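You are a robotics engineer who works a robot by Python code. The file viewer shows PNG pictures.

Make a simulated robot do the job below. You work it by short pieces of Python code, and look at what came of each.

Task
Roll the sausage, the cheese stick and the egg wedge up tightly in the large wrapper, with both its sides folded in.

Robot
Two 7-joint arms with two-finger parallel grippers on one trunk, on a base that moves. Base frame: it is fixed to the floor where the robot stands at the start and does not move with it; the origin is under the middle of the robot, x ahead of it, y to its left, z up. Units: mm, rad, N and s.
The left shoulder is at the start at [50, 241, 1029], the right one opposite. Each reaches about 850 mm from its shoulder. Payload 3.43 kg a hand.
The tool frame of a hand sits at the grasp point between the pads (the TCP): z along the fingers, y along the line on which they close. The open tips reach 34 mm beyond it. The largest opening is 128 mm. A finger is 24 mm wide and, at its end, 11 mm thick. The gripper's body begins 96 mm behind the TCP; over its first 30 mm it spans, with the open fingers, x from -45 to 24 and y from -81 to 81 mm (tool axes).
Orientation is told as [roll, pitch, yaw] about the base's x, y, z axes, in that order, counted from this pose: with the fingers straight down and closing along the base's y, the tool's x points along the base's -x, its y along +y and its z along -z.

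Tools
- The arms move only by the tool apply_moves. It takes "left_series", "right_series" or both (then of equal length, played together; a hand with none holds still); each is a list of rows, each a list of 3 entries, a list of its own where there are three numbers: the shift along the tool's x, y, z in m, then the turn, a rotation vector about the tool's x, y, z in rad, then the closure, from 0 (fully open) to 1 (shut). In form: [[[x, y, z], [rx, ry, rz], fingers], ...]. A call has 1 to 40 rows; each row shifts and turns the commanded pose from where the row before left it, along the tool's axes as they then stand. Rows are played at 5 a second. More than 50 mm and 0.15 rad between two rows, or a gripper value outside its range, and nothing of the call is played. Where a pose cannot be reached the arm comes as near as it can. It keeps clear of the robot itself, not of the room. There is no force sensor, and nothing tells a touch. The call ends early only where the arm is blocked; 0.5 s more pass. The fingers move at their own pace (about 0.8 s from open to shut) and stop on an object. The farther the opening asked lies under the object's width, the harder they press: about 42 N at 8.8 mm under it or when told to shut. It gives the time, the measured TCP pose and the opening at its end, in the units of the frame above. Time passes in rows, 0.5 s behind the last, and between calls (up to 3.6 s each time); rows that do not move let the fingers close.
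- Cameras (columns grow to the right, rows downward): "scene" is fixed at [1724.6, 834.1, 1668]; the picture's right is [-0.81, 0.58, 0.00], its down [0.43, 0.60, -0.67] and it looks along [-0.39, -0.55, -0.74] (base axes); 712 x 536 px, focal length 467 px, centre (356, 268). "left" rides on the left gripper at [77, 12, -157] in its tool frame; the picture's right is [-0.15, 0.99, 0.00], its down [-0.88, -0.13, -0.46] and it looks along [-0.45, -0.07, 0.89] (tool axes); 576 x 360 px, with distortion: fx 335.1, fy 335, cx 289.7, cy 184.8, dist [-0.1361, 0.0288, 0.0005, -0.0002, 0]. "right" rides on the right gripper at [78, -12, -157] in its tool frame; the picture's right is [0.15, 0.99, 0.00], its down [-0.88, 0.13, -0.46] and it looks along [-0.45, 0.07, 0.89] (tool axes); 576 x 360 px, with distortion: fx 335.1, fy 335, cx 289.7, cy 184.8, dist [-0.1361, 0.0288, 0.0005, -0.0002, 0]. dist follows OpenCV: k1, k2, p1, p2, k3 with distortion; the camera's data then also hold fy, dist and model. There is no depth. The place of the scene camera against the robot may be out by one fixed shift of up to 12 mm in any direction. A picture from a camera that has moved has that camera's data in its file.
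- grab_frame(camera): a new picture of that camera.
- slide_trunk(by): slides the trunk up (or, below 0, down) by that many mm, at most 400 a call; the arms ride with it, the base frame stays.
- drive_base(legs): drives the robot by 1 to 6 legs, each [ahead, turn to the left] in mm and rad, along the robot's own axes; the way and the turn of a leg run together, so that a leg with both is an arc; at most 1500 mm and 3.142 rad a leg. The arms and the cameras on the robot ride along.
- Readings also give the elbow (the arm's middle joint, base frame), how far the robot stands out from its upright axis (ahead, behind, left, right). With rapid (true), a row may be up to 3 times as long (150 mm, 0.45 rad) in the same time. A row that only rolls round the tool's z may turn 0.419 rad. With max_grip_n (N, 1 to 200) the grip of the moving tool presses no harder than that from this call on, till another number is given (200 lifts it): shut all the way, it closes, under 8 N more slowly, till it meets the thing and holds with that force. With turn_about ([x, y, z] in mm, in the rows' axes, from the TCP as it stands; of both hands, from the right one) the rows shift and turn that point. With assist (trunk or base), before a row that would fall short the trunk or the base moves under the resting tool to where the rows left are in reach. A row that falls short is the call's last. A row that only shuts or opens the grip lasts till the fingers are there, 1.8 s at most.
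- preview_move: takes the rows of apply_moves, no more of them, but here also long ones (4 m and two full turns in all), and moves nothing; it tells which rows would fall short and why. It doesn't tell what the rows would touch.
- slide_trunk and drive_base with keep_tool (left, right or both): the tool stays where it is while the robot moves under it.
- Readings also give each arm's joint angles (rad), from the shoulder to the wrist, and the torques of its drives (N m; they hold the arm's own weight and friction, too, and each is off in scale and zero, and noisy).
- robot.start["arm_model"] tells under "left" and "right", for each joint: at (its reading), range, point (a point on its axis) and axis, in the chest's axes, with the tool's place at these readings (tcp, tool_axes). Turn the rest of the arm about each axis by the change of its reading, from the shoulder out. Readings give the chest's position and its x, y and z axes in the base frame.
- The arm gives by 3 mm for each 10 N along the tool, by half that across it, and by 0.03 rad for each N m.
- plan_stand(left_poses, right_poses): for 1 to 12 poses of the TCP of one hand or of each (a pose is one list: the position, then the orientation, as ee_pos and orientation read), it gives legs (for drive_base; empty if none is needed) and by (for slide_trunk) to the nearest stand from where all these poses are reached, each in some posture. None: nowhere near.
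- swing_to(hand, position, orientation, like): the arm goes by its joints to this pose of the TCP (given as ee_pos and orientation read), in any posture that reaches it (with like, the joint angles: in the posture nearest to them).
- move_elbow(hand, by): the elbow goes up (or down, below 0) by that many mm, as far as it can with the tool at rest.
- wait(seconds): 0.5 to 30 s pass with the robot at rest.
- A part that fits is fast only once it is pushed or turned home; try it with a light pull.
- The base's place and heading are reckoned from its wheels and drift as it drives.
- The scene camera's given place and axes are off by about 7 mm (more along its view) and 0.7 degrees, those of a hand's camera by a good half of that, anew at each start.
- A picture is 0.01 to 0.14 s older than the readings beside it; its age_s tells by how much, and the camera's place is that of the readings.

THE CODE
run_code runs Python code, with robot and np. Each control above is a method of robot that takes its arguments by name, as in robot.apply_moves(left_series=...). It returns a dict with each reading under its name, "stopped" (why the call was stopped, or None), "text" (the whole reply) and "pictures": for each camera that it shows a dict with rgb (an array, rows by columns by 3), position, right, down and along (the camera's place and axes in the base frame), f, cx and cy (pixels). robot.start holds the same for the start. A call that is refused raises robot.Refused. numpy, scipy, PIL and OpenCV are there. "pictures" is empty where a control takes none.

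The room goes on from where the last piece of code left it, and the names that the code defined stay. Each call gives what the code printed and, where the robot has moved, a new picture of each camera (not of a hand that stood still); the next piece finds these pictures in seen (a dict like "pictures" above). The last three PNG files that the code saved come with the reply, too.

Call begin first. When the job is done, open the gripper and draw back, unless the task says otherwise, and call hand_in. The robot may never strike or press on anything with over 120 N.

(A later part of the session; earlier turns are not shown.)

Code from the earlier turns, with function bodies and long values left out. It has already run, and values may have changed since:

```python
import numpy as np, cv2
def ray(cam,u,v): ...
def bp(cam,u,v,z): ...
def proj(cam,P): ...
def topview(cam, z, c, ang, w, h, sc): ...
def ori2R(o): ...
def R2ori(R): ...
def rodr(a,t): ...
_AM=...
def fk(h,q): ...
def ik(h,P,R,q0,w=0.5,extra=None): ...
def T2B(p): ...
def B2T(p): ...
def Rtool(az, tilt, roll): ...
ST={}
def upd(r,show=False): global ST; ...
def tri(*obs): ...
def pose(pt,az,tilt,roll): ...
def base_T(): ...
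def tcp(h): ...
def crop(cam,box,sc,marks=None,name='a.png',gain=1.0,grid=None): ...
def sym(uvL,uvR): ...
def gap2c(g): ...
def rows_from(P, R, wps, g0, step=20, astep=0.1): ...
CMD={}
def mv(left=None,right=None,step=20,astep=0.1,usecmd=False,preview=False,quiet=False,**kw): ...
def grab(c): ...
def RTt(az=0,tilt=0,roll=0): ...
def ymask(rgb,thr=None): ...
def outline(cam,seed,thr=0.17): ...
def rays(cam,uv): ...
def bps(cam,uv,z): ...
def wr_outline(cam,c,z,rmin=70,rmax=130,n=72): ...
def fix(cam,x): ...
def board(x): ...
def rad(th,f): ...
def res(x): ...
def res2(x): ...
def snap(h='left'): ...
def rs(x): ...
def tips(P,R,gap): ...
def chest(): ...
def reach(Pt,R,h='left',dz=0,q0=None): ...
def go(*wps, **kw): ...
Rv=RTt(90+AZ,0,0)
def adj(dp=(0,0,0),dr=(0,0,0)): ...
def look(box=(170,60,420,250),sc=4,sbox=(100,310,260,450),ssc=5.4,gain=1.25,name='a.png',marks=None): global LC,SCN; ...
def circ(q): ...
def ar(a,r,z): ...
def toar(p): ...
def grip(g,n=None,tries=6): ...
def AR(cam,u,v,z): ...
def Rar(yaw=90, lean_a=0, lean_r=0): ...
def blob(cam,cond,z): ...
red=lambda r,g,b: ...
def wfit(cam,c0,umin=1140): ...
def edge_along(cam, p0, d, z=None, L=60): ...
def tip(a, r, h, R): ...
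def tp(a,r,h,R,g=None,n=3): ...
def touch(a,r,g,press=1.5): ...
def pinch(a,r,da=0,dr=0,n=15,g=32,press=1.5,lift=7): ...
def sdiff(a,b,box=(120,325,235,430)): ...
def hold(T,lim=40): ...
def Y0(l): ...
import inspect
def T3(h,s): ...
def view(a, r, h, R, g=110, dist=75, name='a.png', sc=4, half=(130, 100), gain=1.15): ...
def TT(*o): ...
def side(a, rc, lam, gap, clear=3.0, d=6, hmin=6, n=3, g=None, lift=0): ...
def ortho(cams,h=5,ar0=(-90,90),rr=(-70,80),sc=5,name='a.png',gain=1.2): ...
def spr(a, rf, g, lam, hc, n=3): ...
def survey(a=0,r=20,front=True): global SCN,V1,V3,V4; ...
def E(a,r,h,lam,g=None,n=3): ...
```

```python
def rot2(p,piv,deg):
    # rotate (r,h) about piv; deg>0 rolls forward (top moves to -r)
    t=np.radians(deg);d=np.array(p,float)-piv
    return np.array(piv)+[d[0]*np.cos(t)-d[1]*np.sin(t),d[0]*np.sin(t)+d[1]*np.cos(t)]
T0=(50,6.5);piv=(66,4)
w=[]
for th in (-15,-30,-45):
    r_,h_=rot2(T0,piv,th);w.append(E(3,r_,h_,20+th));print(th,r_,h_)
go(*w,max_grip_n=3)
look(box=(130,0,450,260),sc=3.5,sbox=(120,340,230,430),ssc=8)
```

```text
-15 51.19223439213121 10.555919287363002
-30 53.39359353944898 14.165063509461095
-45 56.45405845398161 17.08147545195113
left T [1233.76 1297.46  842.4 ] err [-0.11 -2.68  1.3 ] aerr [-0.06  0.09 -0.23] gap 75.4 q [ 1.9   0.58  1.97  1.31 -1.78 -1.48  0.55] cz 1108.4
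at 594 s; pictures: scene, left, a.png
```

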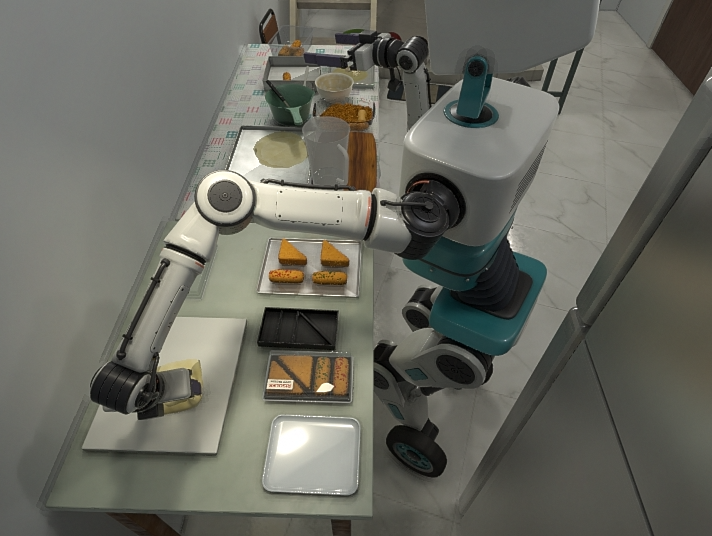

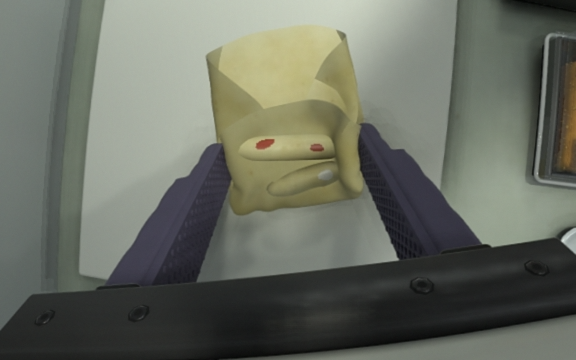

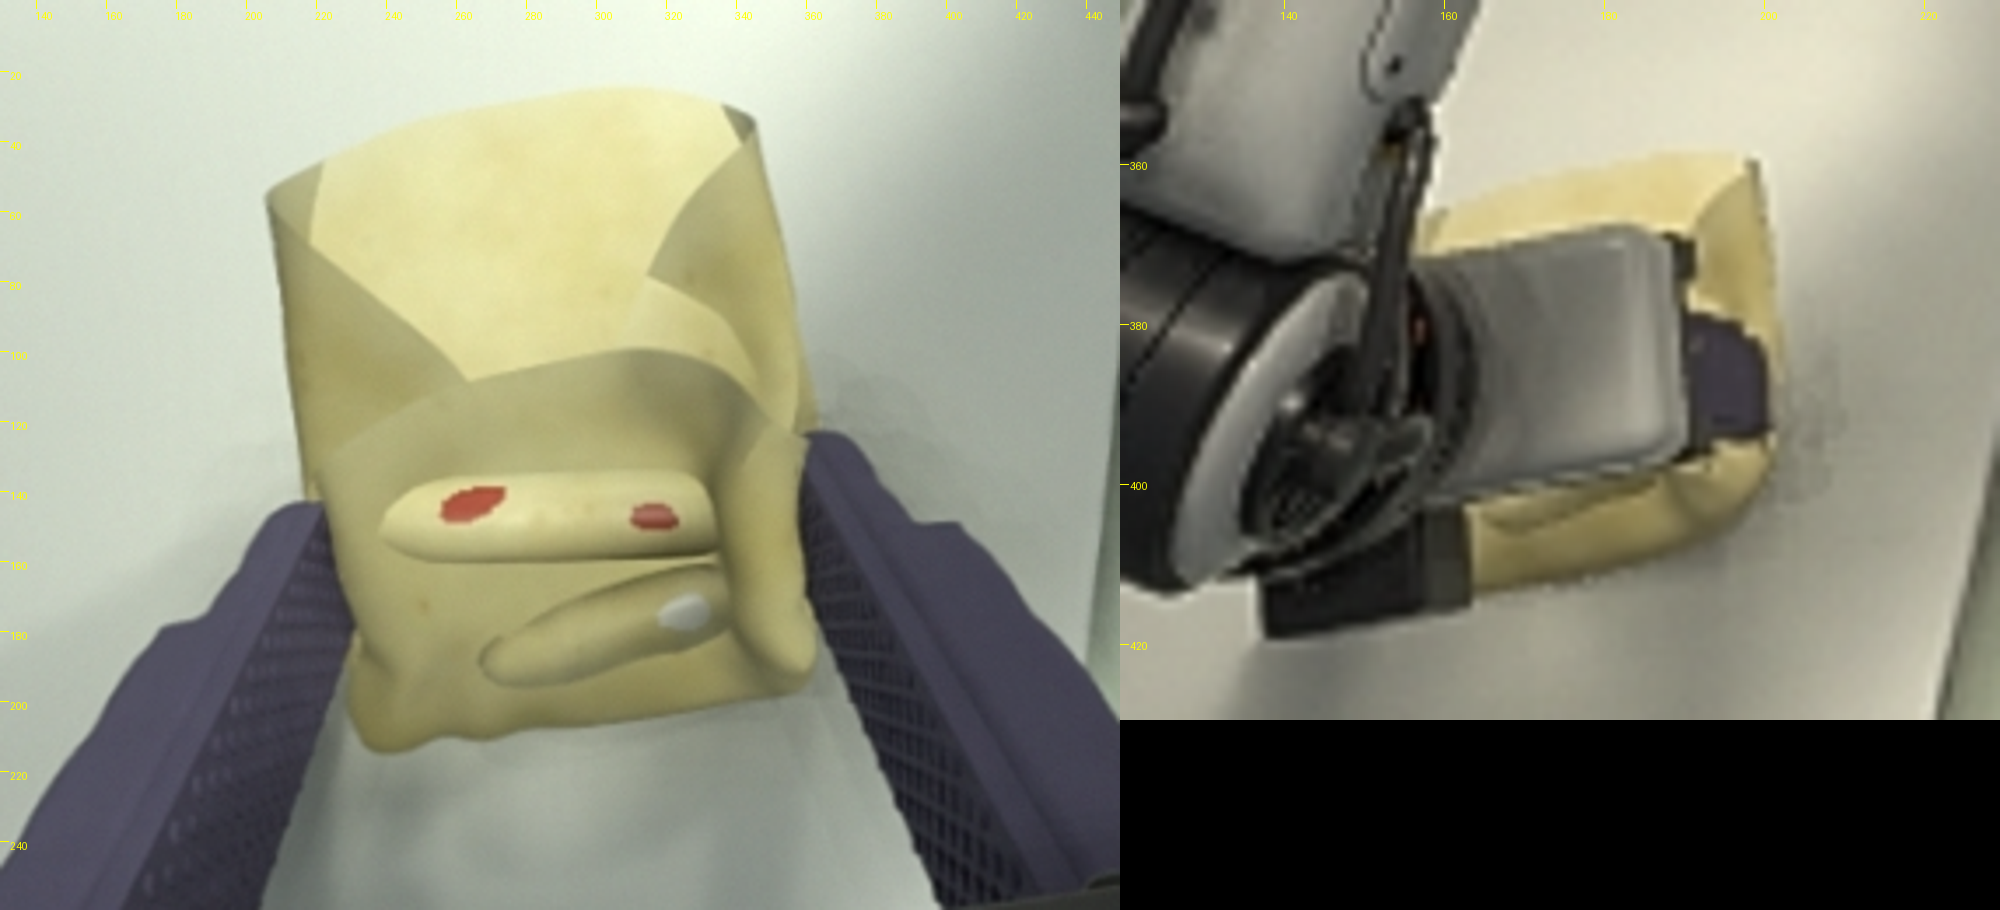

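```python
go(E(3,57,14.5,-10),E(3,56.5,11,5),E(3,56,7.5,20),max_grip_n=3)
look(box=(130,0,450,260),sc=3.5,sbox=(120,340,230,430),ssc=8,name='b.png')
hold(4)
go(E(3,56,7.5,20,100,4),max_grip_n=200,quiet=True)
go(E(3,42,50,15,110,4),quiet=True)
V3=view(0,30,10,Rar(90,0,0),dist=55,name=None)
V4=view(0,30,10,Rar(90,0,35),dist=70,name=None)
ortho([V3],rr=(-50,110),name='a.png');crop(V4,(185,70,395,220),6,name='c.png',gain=1.2,grid=10)
```

```text
left T [1239.7 1273.6  833.3] err [ 0.32 -0.67  0.65] aerr [ 0.31 -0.1  -0.13] gap 75.4 q [ 1.59  0.    1.77  1.48 -1.91 -1.15  0.97] cz 1109.2
0 0 0 0
at 607 s; pictures: scene, left, b.png, a.png, c.png
```

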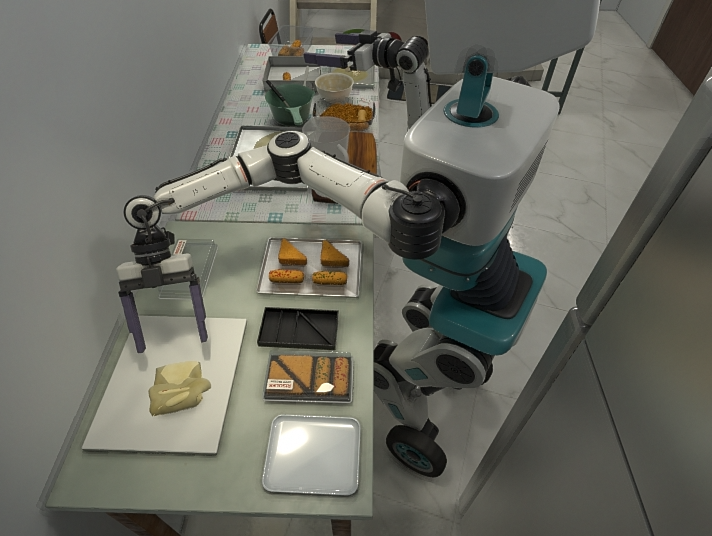

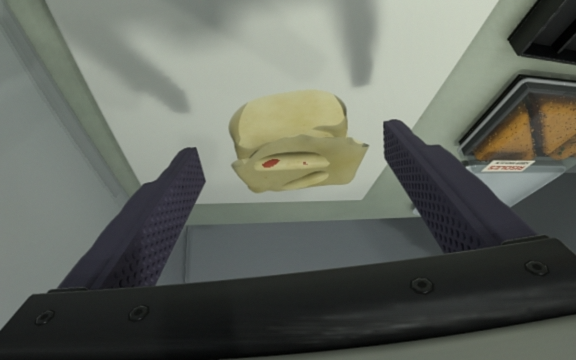

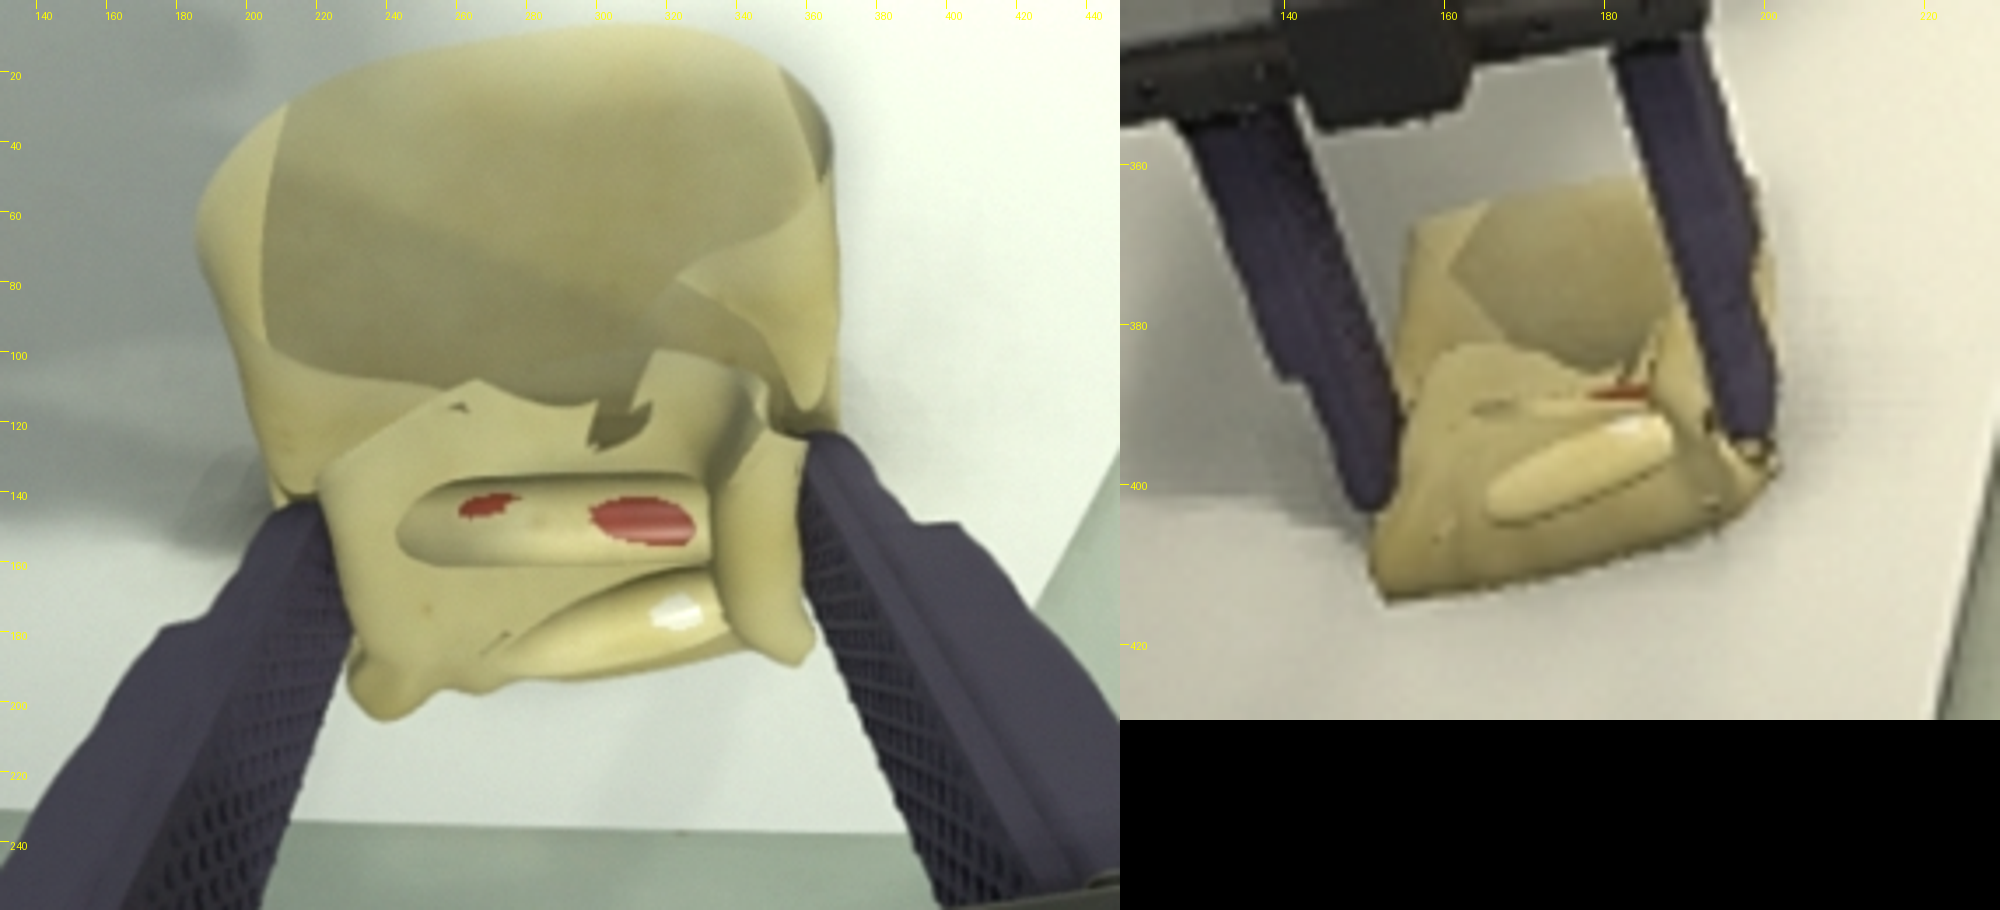

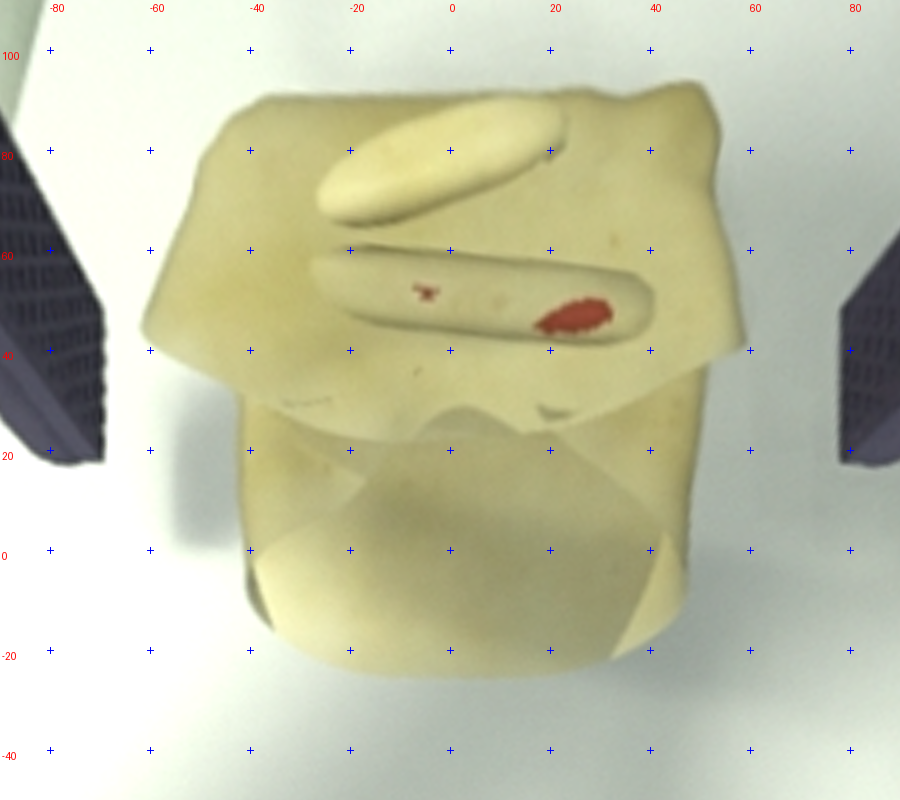

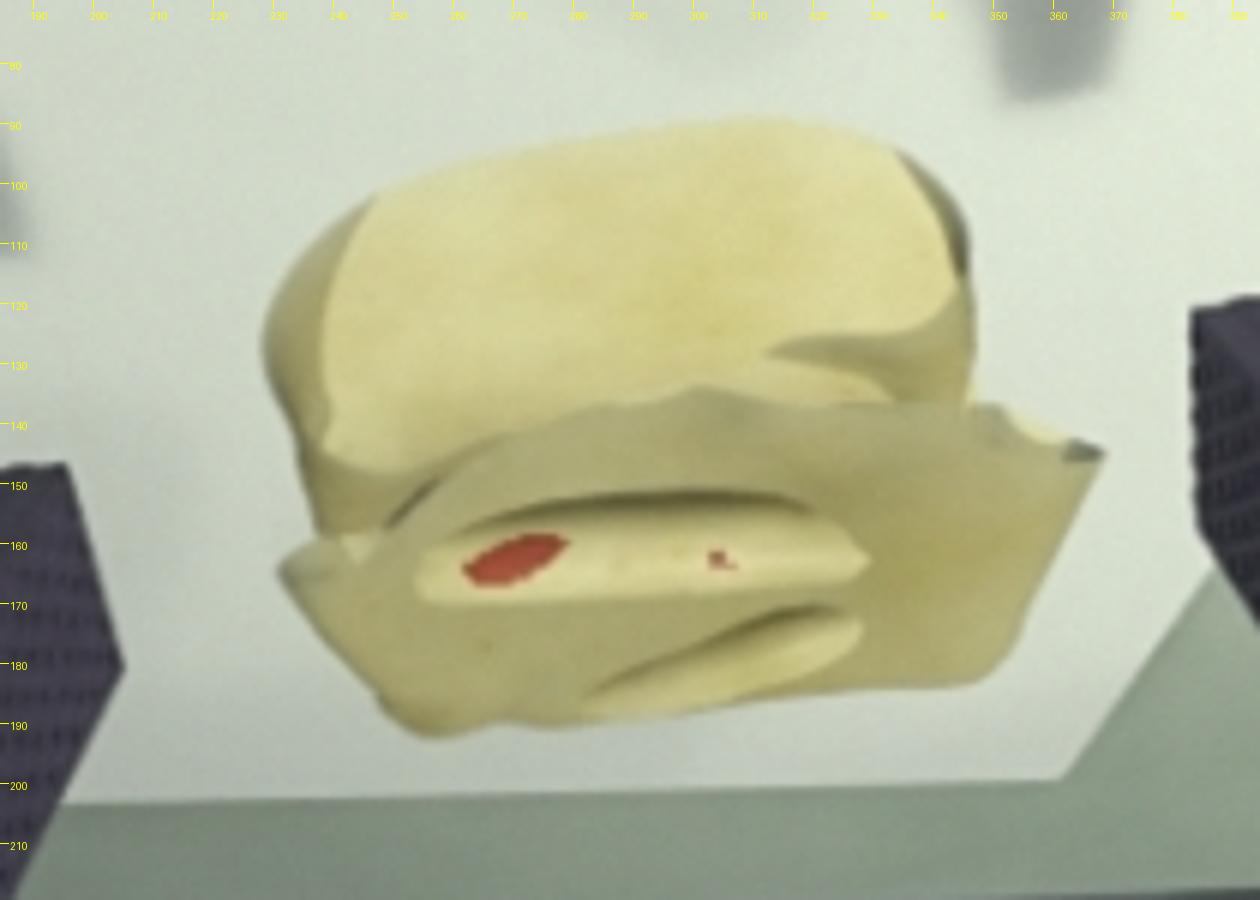

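```python
go(tp(0,10,90,Rar(90,0,10),110,3),quiet=True)
go(tp(-20,55,90,Rar(0,10,0),110,3),quiet=True,astep=0.14)
V2=view(-20,57,10,Rar(0,42,0),dist=60,name='a.png',sc=6,half=(100,75),gain=1.3)
print(B2T(V2['position']),B2T(ST['left_elbow']))
```

```text
[ 984.1  1240.74  922.64] [1045.78 1038.63 1254.4 ]
at 612 s; pictures: scene, left, a.png
```

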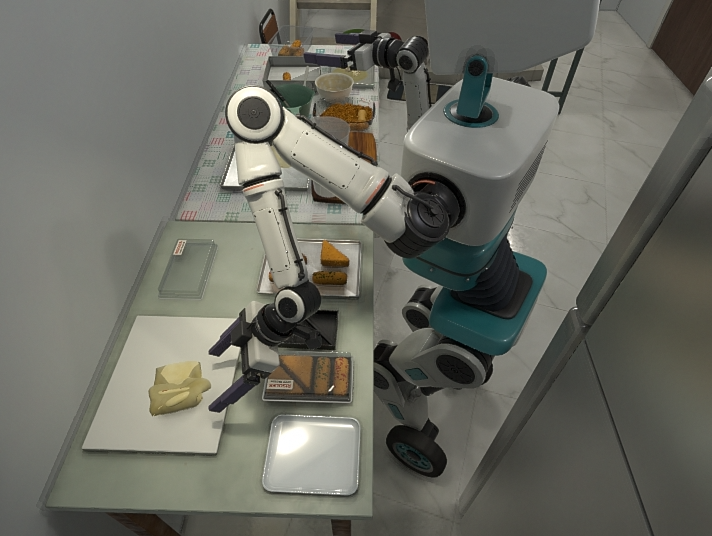

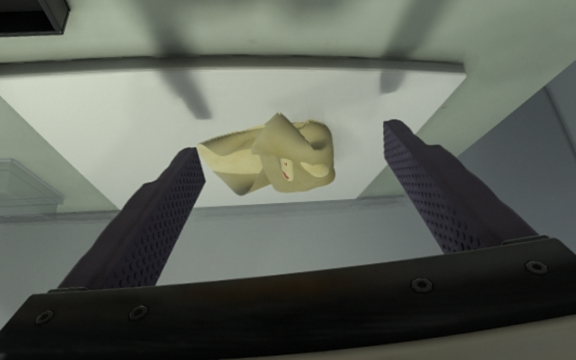

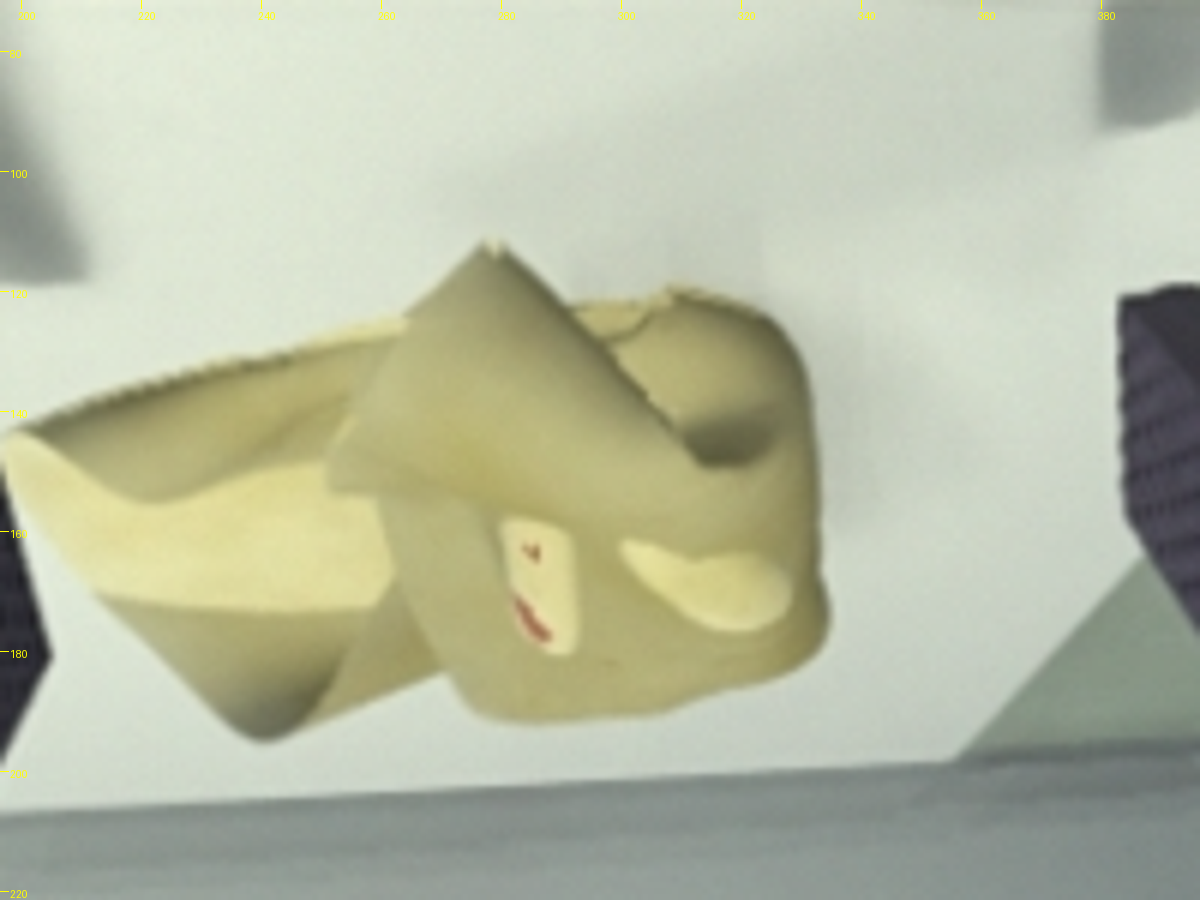

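```python
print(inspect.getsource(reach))
import json
am=robot.start['arm_model'];print(json.dumps(am['right'])[:1500])
print({k:v for k,v in ST.items() if 'chest' in k or 'right' in k or 'out' in k or 'base' in k})
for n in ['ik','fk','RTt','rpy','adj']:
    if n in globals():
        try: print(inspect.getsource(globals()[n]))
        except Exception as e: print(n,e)
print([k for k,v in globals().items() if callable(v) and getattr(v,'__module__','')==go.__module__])
```

```text
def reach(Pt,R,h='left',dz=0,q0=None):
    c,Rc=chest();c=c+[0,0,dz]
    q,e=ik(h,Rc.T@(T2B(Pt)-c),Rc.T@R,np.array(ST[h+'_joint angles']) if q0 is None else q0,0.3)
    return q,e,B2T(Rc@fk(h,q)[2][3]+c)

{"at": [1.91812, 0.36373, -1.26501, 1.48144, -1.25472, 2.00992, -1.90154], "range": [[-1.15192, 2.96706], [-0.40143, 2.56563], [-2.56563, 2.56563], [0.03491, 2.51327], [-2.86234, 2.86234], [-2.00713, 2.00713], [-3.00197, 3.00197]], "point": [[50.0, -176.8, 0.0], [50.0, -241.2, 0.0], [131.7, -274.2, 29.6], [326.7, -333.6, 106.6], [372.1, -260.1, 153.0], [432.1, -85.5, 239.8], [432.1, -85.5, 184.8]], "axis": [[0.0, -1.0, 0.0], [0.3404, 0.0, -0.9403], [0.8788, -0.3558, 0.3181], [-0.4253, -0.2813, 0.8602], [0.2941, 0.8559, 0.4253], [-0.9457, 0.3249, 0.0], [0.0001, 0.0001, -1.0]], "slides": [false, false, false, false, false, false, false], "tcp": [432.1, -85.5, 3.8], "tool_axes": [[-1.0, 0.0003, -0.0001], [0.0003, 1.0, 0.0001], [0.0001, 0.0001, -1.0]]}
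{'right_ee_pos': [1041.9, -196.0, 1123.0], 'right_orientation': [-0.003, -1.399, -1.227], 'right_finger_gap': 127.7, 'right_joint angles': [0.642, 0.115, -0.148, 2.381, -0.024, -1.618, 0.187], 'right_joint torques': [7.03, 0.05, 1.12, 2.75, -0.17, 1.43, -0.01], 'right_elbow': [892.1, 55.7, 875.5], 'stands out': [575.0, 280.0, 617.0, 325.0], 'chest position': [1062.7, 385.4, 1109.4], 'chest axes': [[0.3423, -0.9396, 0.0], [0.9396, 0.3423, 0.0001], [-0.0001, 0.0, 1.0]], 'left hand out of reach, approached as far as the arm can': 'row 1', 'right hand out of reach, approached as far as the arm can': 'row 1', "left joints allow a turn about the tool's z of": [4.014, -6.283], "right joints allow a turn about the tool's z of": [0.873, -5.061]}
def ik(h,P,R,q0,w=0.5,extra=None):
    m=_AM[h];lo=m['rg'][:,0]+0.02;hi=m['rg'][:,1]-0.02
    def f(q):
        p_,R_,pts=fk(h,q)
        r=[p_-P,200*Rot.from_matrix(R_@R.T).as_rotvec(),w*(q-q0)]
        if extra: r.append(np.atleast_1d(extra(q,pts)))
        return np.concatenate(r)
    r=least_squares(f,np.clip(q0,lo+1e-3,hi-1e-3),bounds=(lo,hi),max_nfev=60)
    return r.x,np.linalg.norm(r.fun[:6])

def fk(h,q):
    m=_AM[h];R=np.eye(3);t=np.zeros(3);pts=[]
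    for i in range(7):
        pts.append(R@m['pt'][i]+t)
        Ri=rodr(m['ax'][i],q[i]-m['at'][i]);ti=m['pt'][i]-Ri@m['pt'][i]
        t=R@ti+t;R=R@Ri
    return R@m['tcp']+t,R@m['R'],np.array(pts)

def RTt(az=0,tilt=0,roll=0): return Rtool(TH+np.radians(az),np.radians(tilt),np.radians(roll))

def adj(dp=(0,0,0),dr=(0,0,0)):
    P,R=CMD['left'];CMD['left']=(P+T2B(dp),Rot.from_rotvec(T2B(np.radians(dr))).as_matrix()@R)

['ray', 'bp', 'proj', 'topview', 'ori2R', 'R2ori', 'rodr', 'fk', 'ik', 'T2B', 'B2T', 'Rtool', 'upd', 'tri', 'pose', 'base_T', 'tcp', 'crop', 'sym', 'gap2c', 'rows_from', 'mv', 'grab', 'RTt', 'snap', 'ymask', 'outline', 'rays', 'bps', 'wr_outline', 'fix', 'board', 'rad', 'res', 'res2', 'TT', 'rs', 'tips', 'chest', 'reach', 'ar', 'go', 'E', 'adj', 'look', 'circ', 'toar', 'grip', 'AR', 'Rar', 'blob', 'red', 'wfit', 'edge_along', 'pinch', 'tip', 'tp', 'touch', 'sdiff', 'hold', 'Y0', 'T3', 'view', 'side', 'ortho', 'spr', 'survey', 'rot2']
at 612 s; pictures: none, as the robot has not moved
```

```python
c,Rc=chest();print('chest',B2T(c))
for h in('left','right'):
    pts=fk(h,np.array(ST[h+'_joint angles']))[2];print(h,np.round([B2T(Rc@p+c) for p in pts]))
def pinpose(u,v,az,tilt):
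    R=RTt(az,tilt,0);return np.array([u,v,793.2+12*np.sin(np.radians(tilt))+1])-34*B2T(R[:,2]),R
q0=np.array([1.6,0.3,-1.5,0.8,0,0,0])
for (u,v) in [(1249,1213),(1230,1150),(1215,1110),(1190,1110),(1185,1150)]:
    for tilt in (45,55,65):
        az=np.degrees(np.arctan2(v-718,u-527))
        P,R=pinpose(u,v,az,tilt)
        out=[]
        for dz in (0,-60,-120):
            best=min((reach(P,R,'right',dz,np.array(qq,float)) for qq in ([1.6,0.3,-1.5,0.8,0,0,0],[1.0,0.1,0,0.8,0,0,0],[1.2,-0.2,-2,0.8,1.5,0.5,0])),key=lambda t:t[1])
            out.append((round(best[1],1),round(best[0][3],2)))
        print(u,v,round(az),tilt,out)
```

```text
chest [ 613.71  949.33 1109.4 ]
left [[ 751. 1071. 1109.]
 [ 786. 1125. 1109.]
 [ 860. 1095. 1157.]
 [1045. 1037. 1257.]
 [1038. 1103. 1184.]
 [ 983. 1230. 1035.]
 [1019. 1238.  994.]]
right [[ 560.  774. 1109.]
 [ 525.  719. 1109.]
 [ 566.  681. 1035.]
 [ 676.  584.  874.]
 [ 712.  582.  965.]
 [ 754.  600. 1164.]
 [ 799.  570. 1155.]]
1249 1213 34 45 [(np.float64(163.5), np.float64(1.14)), (np.float64(161.2), np.float64(1.19)), (np.float64(160.4), np.float64(1.22))]
1249 1213 34 55 [(np.float64(148.1), np.float64(1.12)), (np.float64(145.1), np.float64(1.18)), (np.float64(144.0), np.float64(1.22))]
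1249 1213 34 65 [(np.float64(136.7), np.float64(1.1)), (np.float64(132.6), np.float64(1.17)), (np.float64(131.0), np.float64(1.22))]
1230 1150 32 45 [(np.float64(111.4), np.float64(1.13)), (np.float64(109.2), np.float64(1.18)), (np.float64(108.5), np.float64(1.21))]
1230 1150 32 55 [(np.float64(94.5), np.float64(1.11)), (np.float64(91.6), np.float64(1.18)), (np.float64(90.7), np.float64(1.22))]
1230 1150 32 65 [(np.float64(81.8), np.float64(1.09)), (np.float64(77.8), np.float64(1.17)), (np.float64(76.4), np.float64(1.22))]
1215 1110 30 45 [(np.float64(78.3), np.float64(1.13)), (np.float64(76.4), np.float64(1.19)), (np.float64(75.9), np.float64(1.22))]
1215 1110 30 55 [(np.float64(60.3), np.float64(1.12)), (np.float64(58.0), np.float64(1.19)), (np.float64(57.4), np.float64(1.24))]
1215 1110 30 65 [(np.float64(46.6), np.float64(1.09)), (np.float64(43.1), np.float64(1.18)), (np.float64(42.2), np.float64(1.25))]
1190 1110 31 45 [(np.float64(64.8), np.float64(1.18)), (np.float64(63.8), np.float64(1.24)), (np.float64(63.8), np.float64(1.27))]
1190 1110 31 55 [(np.float64(46.1), np.float64(1.17)), (np.float64(44.9), np.float64(1.25)), (np.float64(45.2), np.float64(1.3))]
1190 1110 31 65 [(np.float64(31.3), np.float64(1.14)), (np.float64(29.3), np.float64(1.24)), (np.float64(29.7), np.float64(1.31))]
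1185 1150 33 45 [(np.float64(86.8), np.float64(1.2)), (np.float64(86.3), np.float64(1.26)), (np.float64(86.6), np.float64(1.3))]
1185 1150 33 55 [(np.float64(68.5), np.float64(1.19)), (np.float64(67.7), np.float64(1.27)), (np.float64(68.3), np.float64(1.32))]
1185 1150 33 65 [(np.float64(54.0), np.float64(1.16)), (np.float64(52.4), np.float64(1.25)), (np.float64(53.1), np.float64(1.32))]
at 612 s; pictures: none, as the robot has not moved
```

```python
def pinpose(u,v,az,tilt,roll=180):
    R=RTt(az,tilt,roll);return np.array([u,v,793.2+12*np.sin(np.radians(tilt))+1])-34*B2T(R[:,2]),R
rng=np.random.default_rng(0);m=_AM['right']
def bestik(P,R,dz,n=8):
    res_=[]
    for i in range(n):
        q=m['rg'][:,0]+(m['rg'][:,1]-m['rg'][:,0])*(0.2+0.6*rng.random(7))
        q,e,el=reach(P,R,'right',dz,q);q,e,el=reach(P,R,'right',dz,q);res_.append((e,q,el))
    return min(res_,key=lambda t:t[0])
for (u,v) in [(1215,1110),(1190,1110)]:
    for tilt,az in ((45,30),(55,30),(62,30),(55,50)):
        P,R=pinpose(u,v,az,tilt)
        e,q,el=bestik(P,R,0);print(u,v,az,tilt,round(e,1),np.round(q,2),np.round(el))
P,R=pinpose(1215,1110,30,55)
print(robot.plan_stand(right_poses=[list(T2B(P))+list(R2ori(R))])['text'][:500])
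```

```text
1215 1110 30 45 78.0 [ 1.09 -0.38 -1.57  1.13  0.68 -0.63 -2.55] [807. 697. 981.]
1215 1110 30 55 60.0 [ 1.01 -0.38 -1.57  1.12  0.45 -0.55 -2.45] [797. 703. 961.]
1215 1110 30 62 49.8 [ 0.95 -0.38 -1.57  1.1   0.26 -0.48 -2.34] [789. 709. 946.]
1215 1110 50 55 53.3 [ 1.09 -0.38 -1.57  0.98 -1.98  0.41 -0.09] [807. 697. 981.]
1190 1110 30 45 65.3 [ 1.08 -0.38 -1.57  1.18  0.64 -0.7  -2.51] [805. 698. 977.]
1190 1110 30 55 46.7 [ 0.99 -0.38 -1.57  1.17  0.41 -0.62 -2.41] [794. 706. 955.]
1190 1110 30 62 35.9 [ 0.92 -0.38 -1.57  1.16  0.21 -0.55 -2.32] [784. 712. 939.]
1190 1110 50 55 37.2 [ 1.08 -0.38 -1.57  1.03 -2.04  0.45 -0.02] [806. 698. 979.]
legs: [[0.0, -1.571], [75.0, 0.0], [0.0, 2.618]]
by: 0.0
at 612 s; pictures: scene
```

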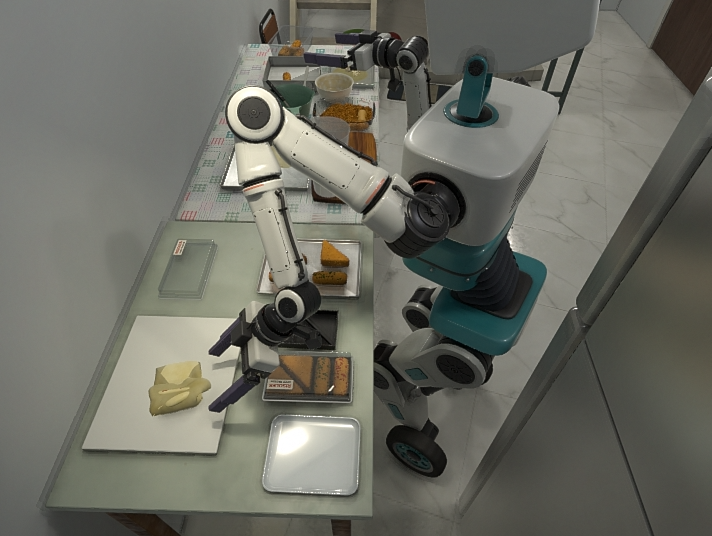

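```python
go(tp(-10,30,90,Rar(0,10,0),30,3),quiet=True)
go(spr(4,-16,28,9,40),quiet=True)
go(spr(4,-16,28,9,12),spr(4,-16,28,9,5))
zo=tcp('left')[0][2]-CMD['left'][0][2];print('z offset',zo);HC=-0.3-zo
go(spr(4,-16,28,9,HC,4),quiet=True)
go(spr(4,-22,36,8.5,HC,2),spr(4,-30,44,7.5,HC,2),spr(4,-30,44,7.5,HC,2),max_grip_n=200)
look(box=(190,10,460,250),sbox=(130,335,220,425),ssc=10)
```

```text
left T [1248.93 1227.01  835.7 ] err [-1.08 -2.06  0.01] aerr [ 0.18  0.21 -0.31] gap 27.8 q [ 1.88  0.08  2.05  1.48 -2.11 -1.03 -0.55] cz 1108.7
z offset 0.007734793759595959
left T [1250.84 1222.68  831.8 ] err [-0.24 -1.38  0.89] aerr [ 0.32  0.18 -0.2 ] gap 44.0 q [ 1.88  0.09  2.06  1.48 -2.09 -1.03 -0.56] cz 1108.7
at 619 s; pictures: scene, left, a.png
```

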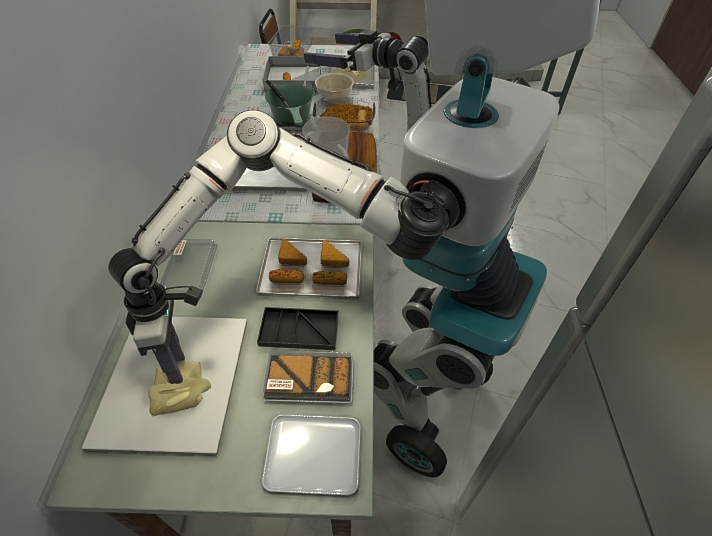

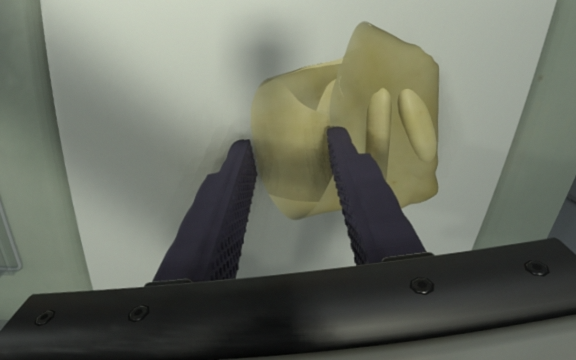

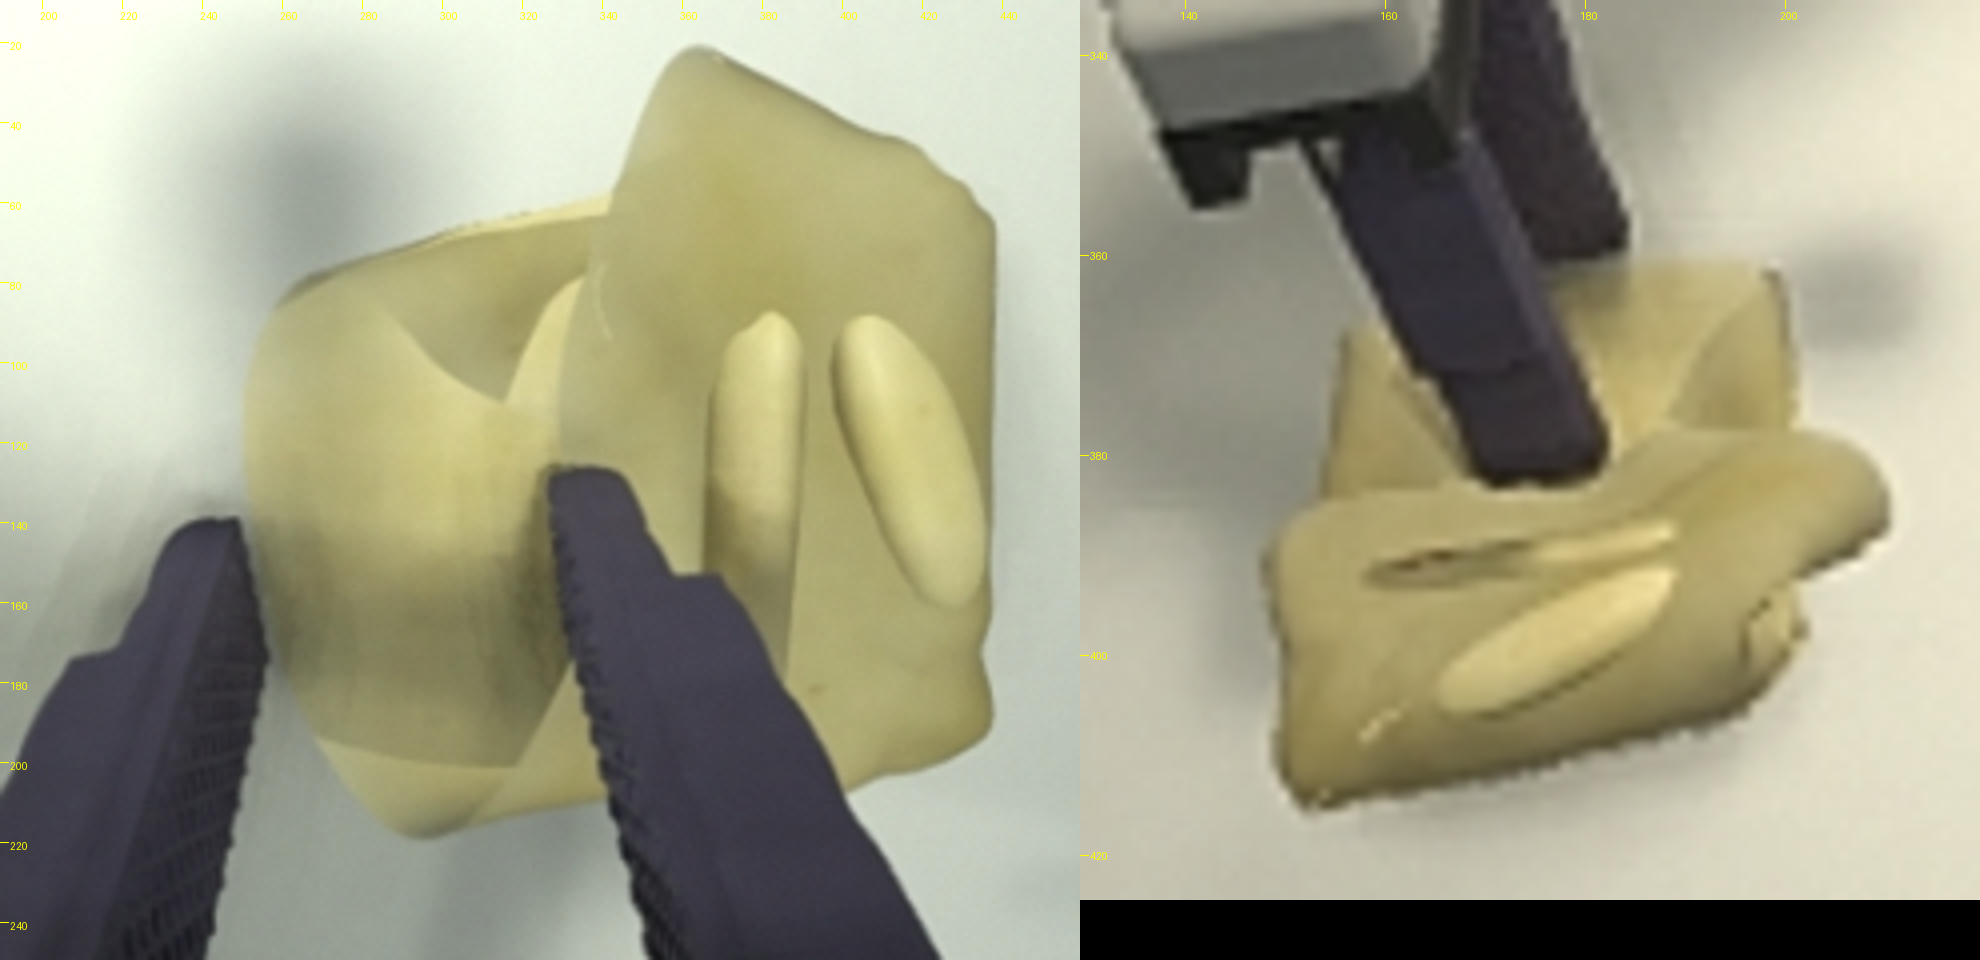

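```python
go(spr(4,-30,44,7.5,14,3),quiet=True)
go(spr(4,-12,26,8,14,4),quiet=True)
go(spr(4,-12,26,8,4,3))
go(spr(4,-12,26,8,-1.8,4))
HC=-1.8
go(spr(4,-13,34,7.5,HC,2),spr(4,-14,42,7,HC,2),spr(4,-14,42,7,HC,2),max_grip_n=200)
look(box=(190,10,460,250),sbox=(130,335,220,425),ssc=10)
```

```text
left T [1248.23 1231.24  834.8 ] err [-1.02 -1.39  0.59] aerr [ 0.25  0.05 -0.31] gap 26.1 q [ 1.89  0.1   2.06  1.49 -2.1  -1.03 -0.57] cz 1109.1
left T [1248.71 1230.11  830.6 ] err [-0.54 -2.52  2.19] aerr [ 0.25  0.05 -0.31] gap 26.0 q [ 1.88  0.1   2.06  1.48 -2.1  -1.02 -0.57] cz 1109.2
left T [1247.48 1236.7   831.1 ] err [-0.41 -2.36  2.05] aerr [-0.27 -0.17 -0.25] gap 41.4 q [ 1.89  0.13  2.07  1.49 -2.09 -1.02 -0.61] cz 1109.1
at 625 s; pictures: scene, left, a.png
```

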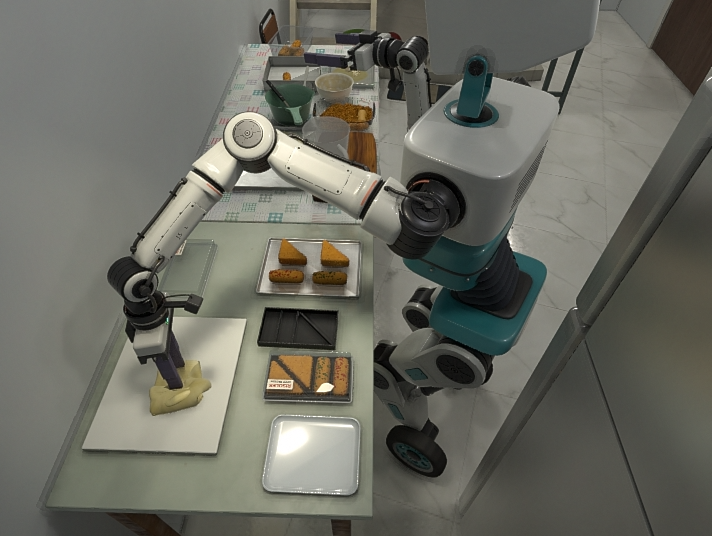

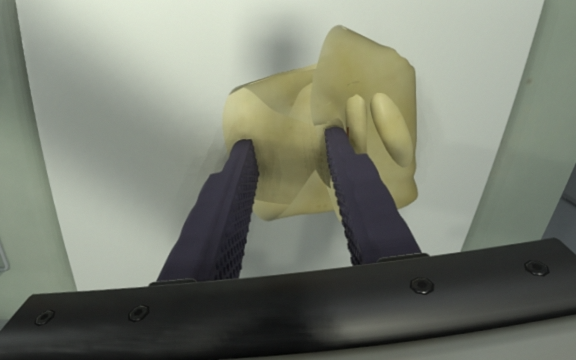

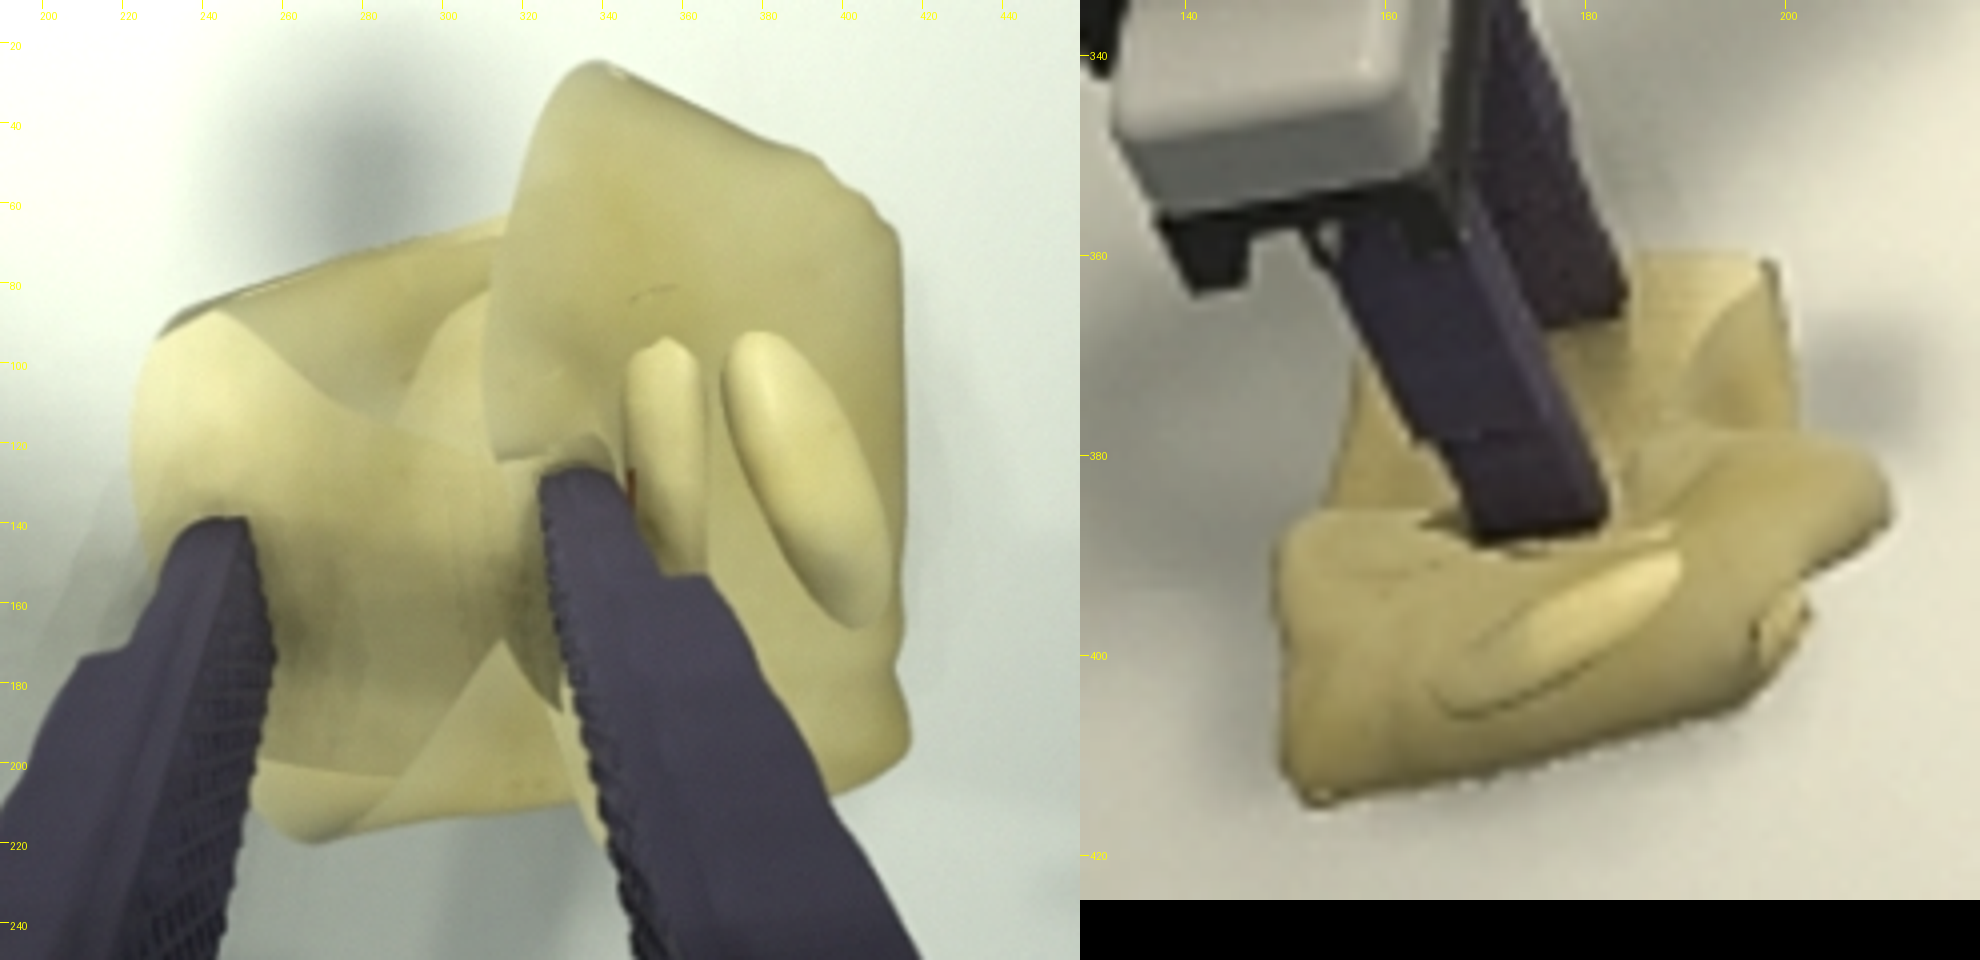

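```python
go(spr(4,-19,47,7,HC,2),spr(4,-24,52,7,HC,2),spr(4,-24,52,7,HC,2),max_grip_n=200)
look(box=(190,10,460,250),sbox=(130,335,220,425),ssc=10)
```

```text
left T [1249.05 1231.49  832.2 ] err [ 0.12 -2.64  2.54] aerr [ 0.21  0.05 -0.31] gap 52.1 q [ 1.89  0.12  2.06  1.49 -2.09 -1.03 -0.59] cz 1109.1
at 626 s; pictures: scene, left, a.png
```

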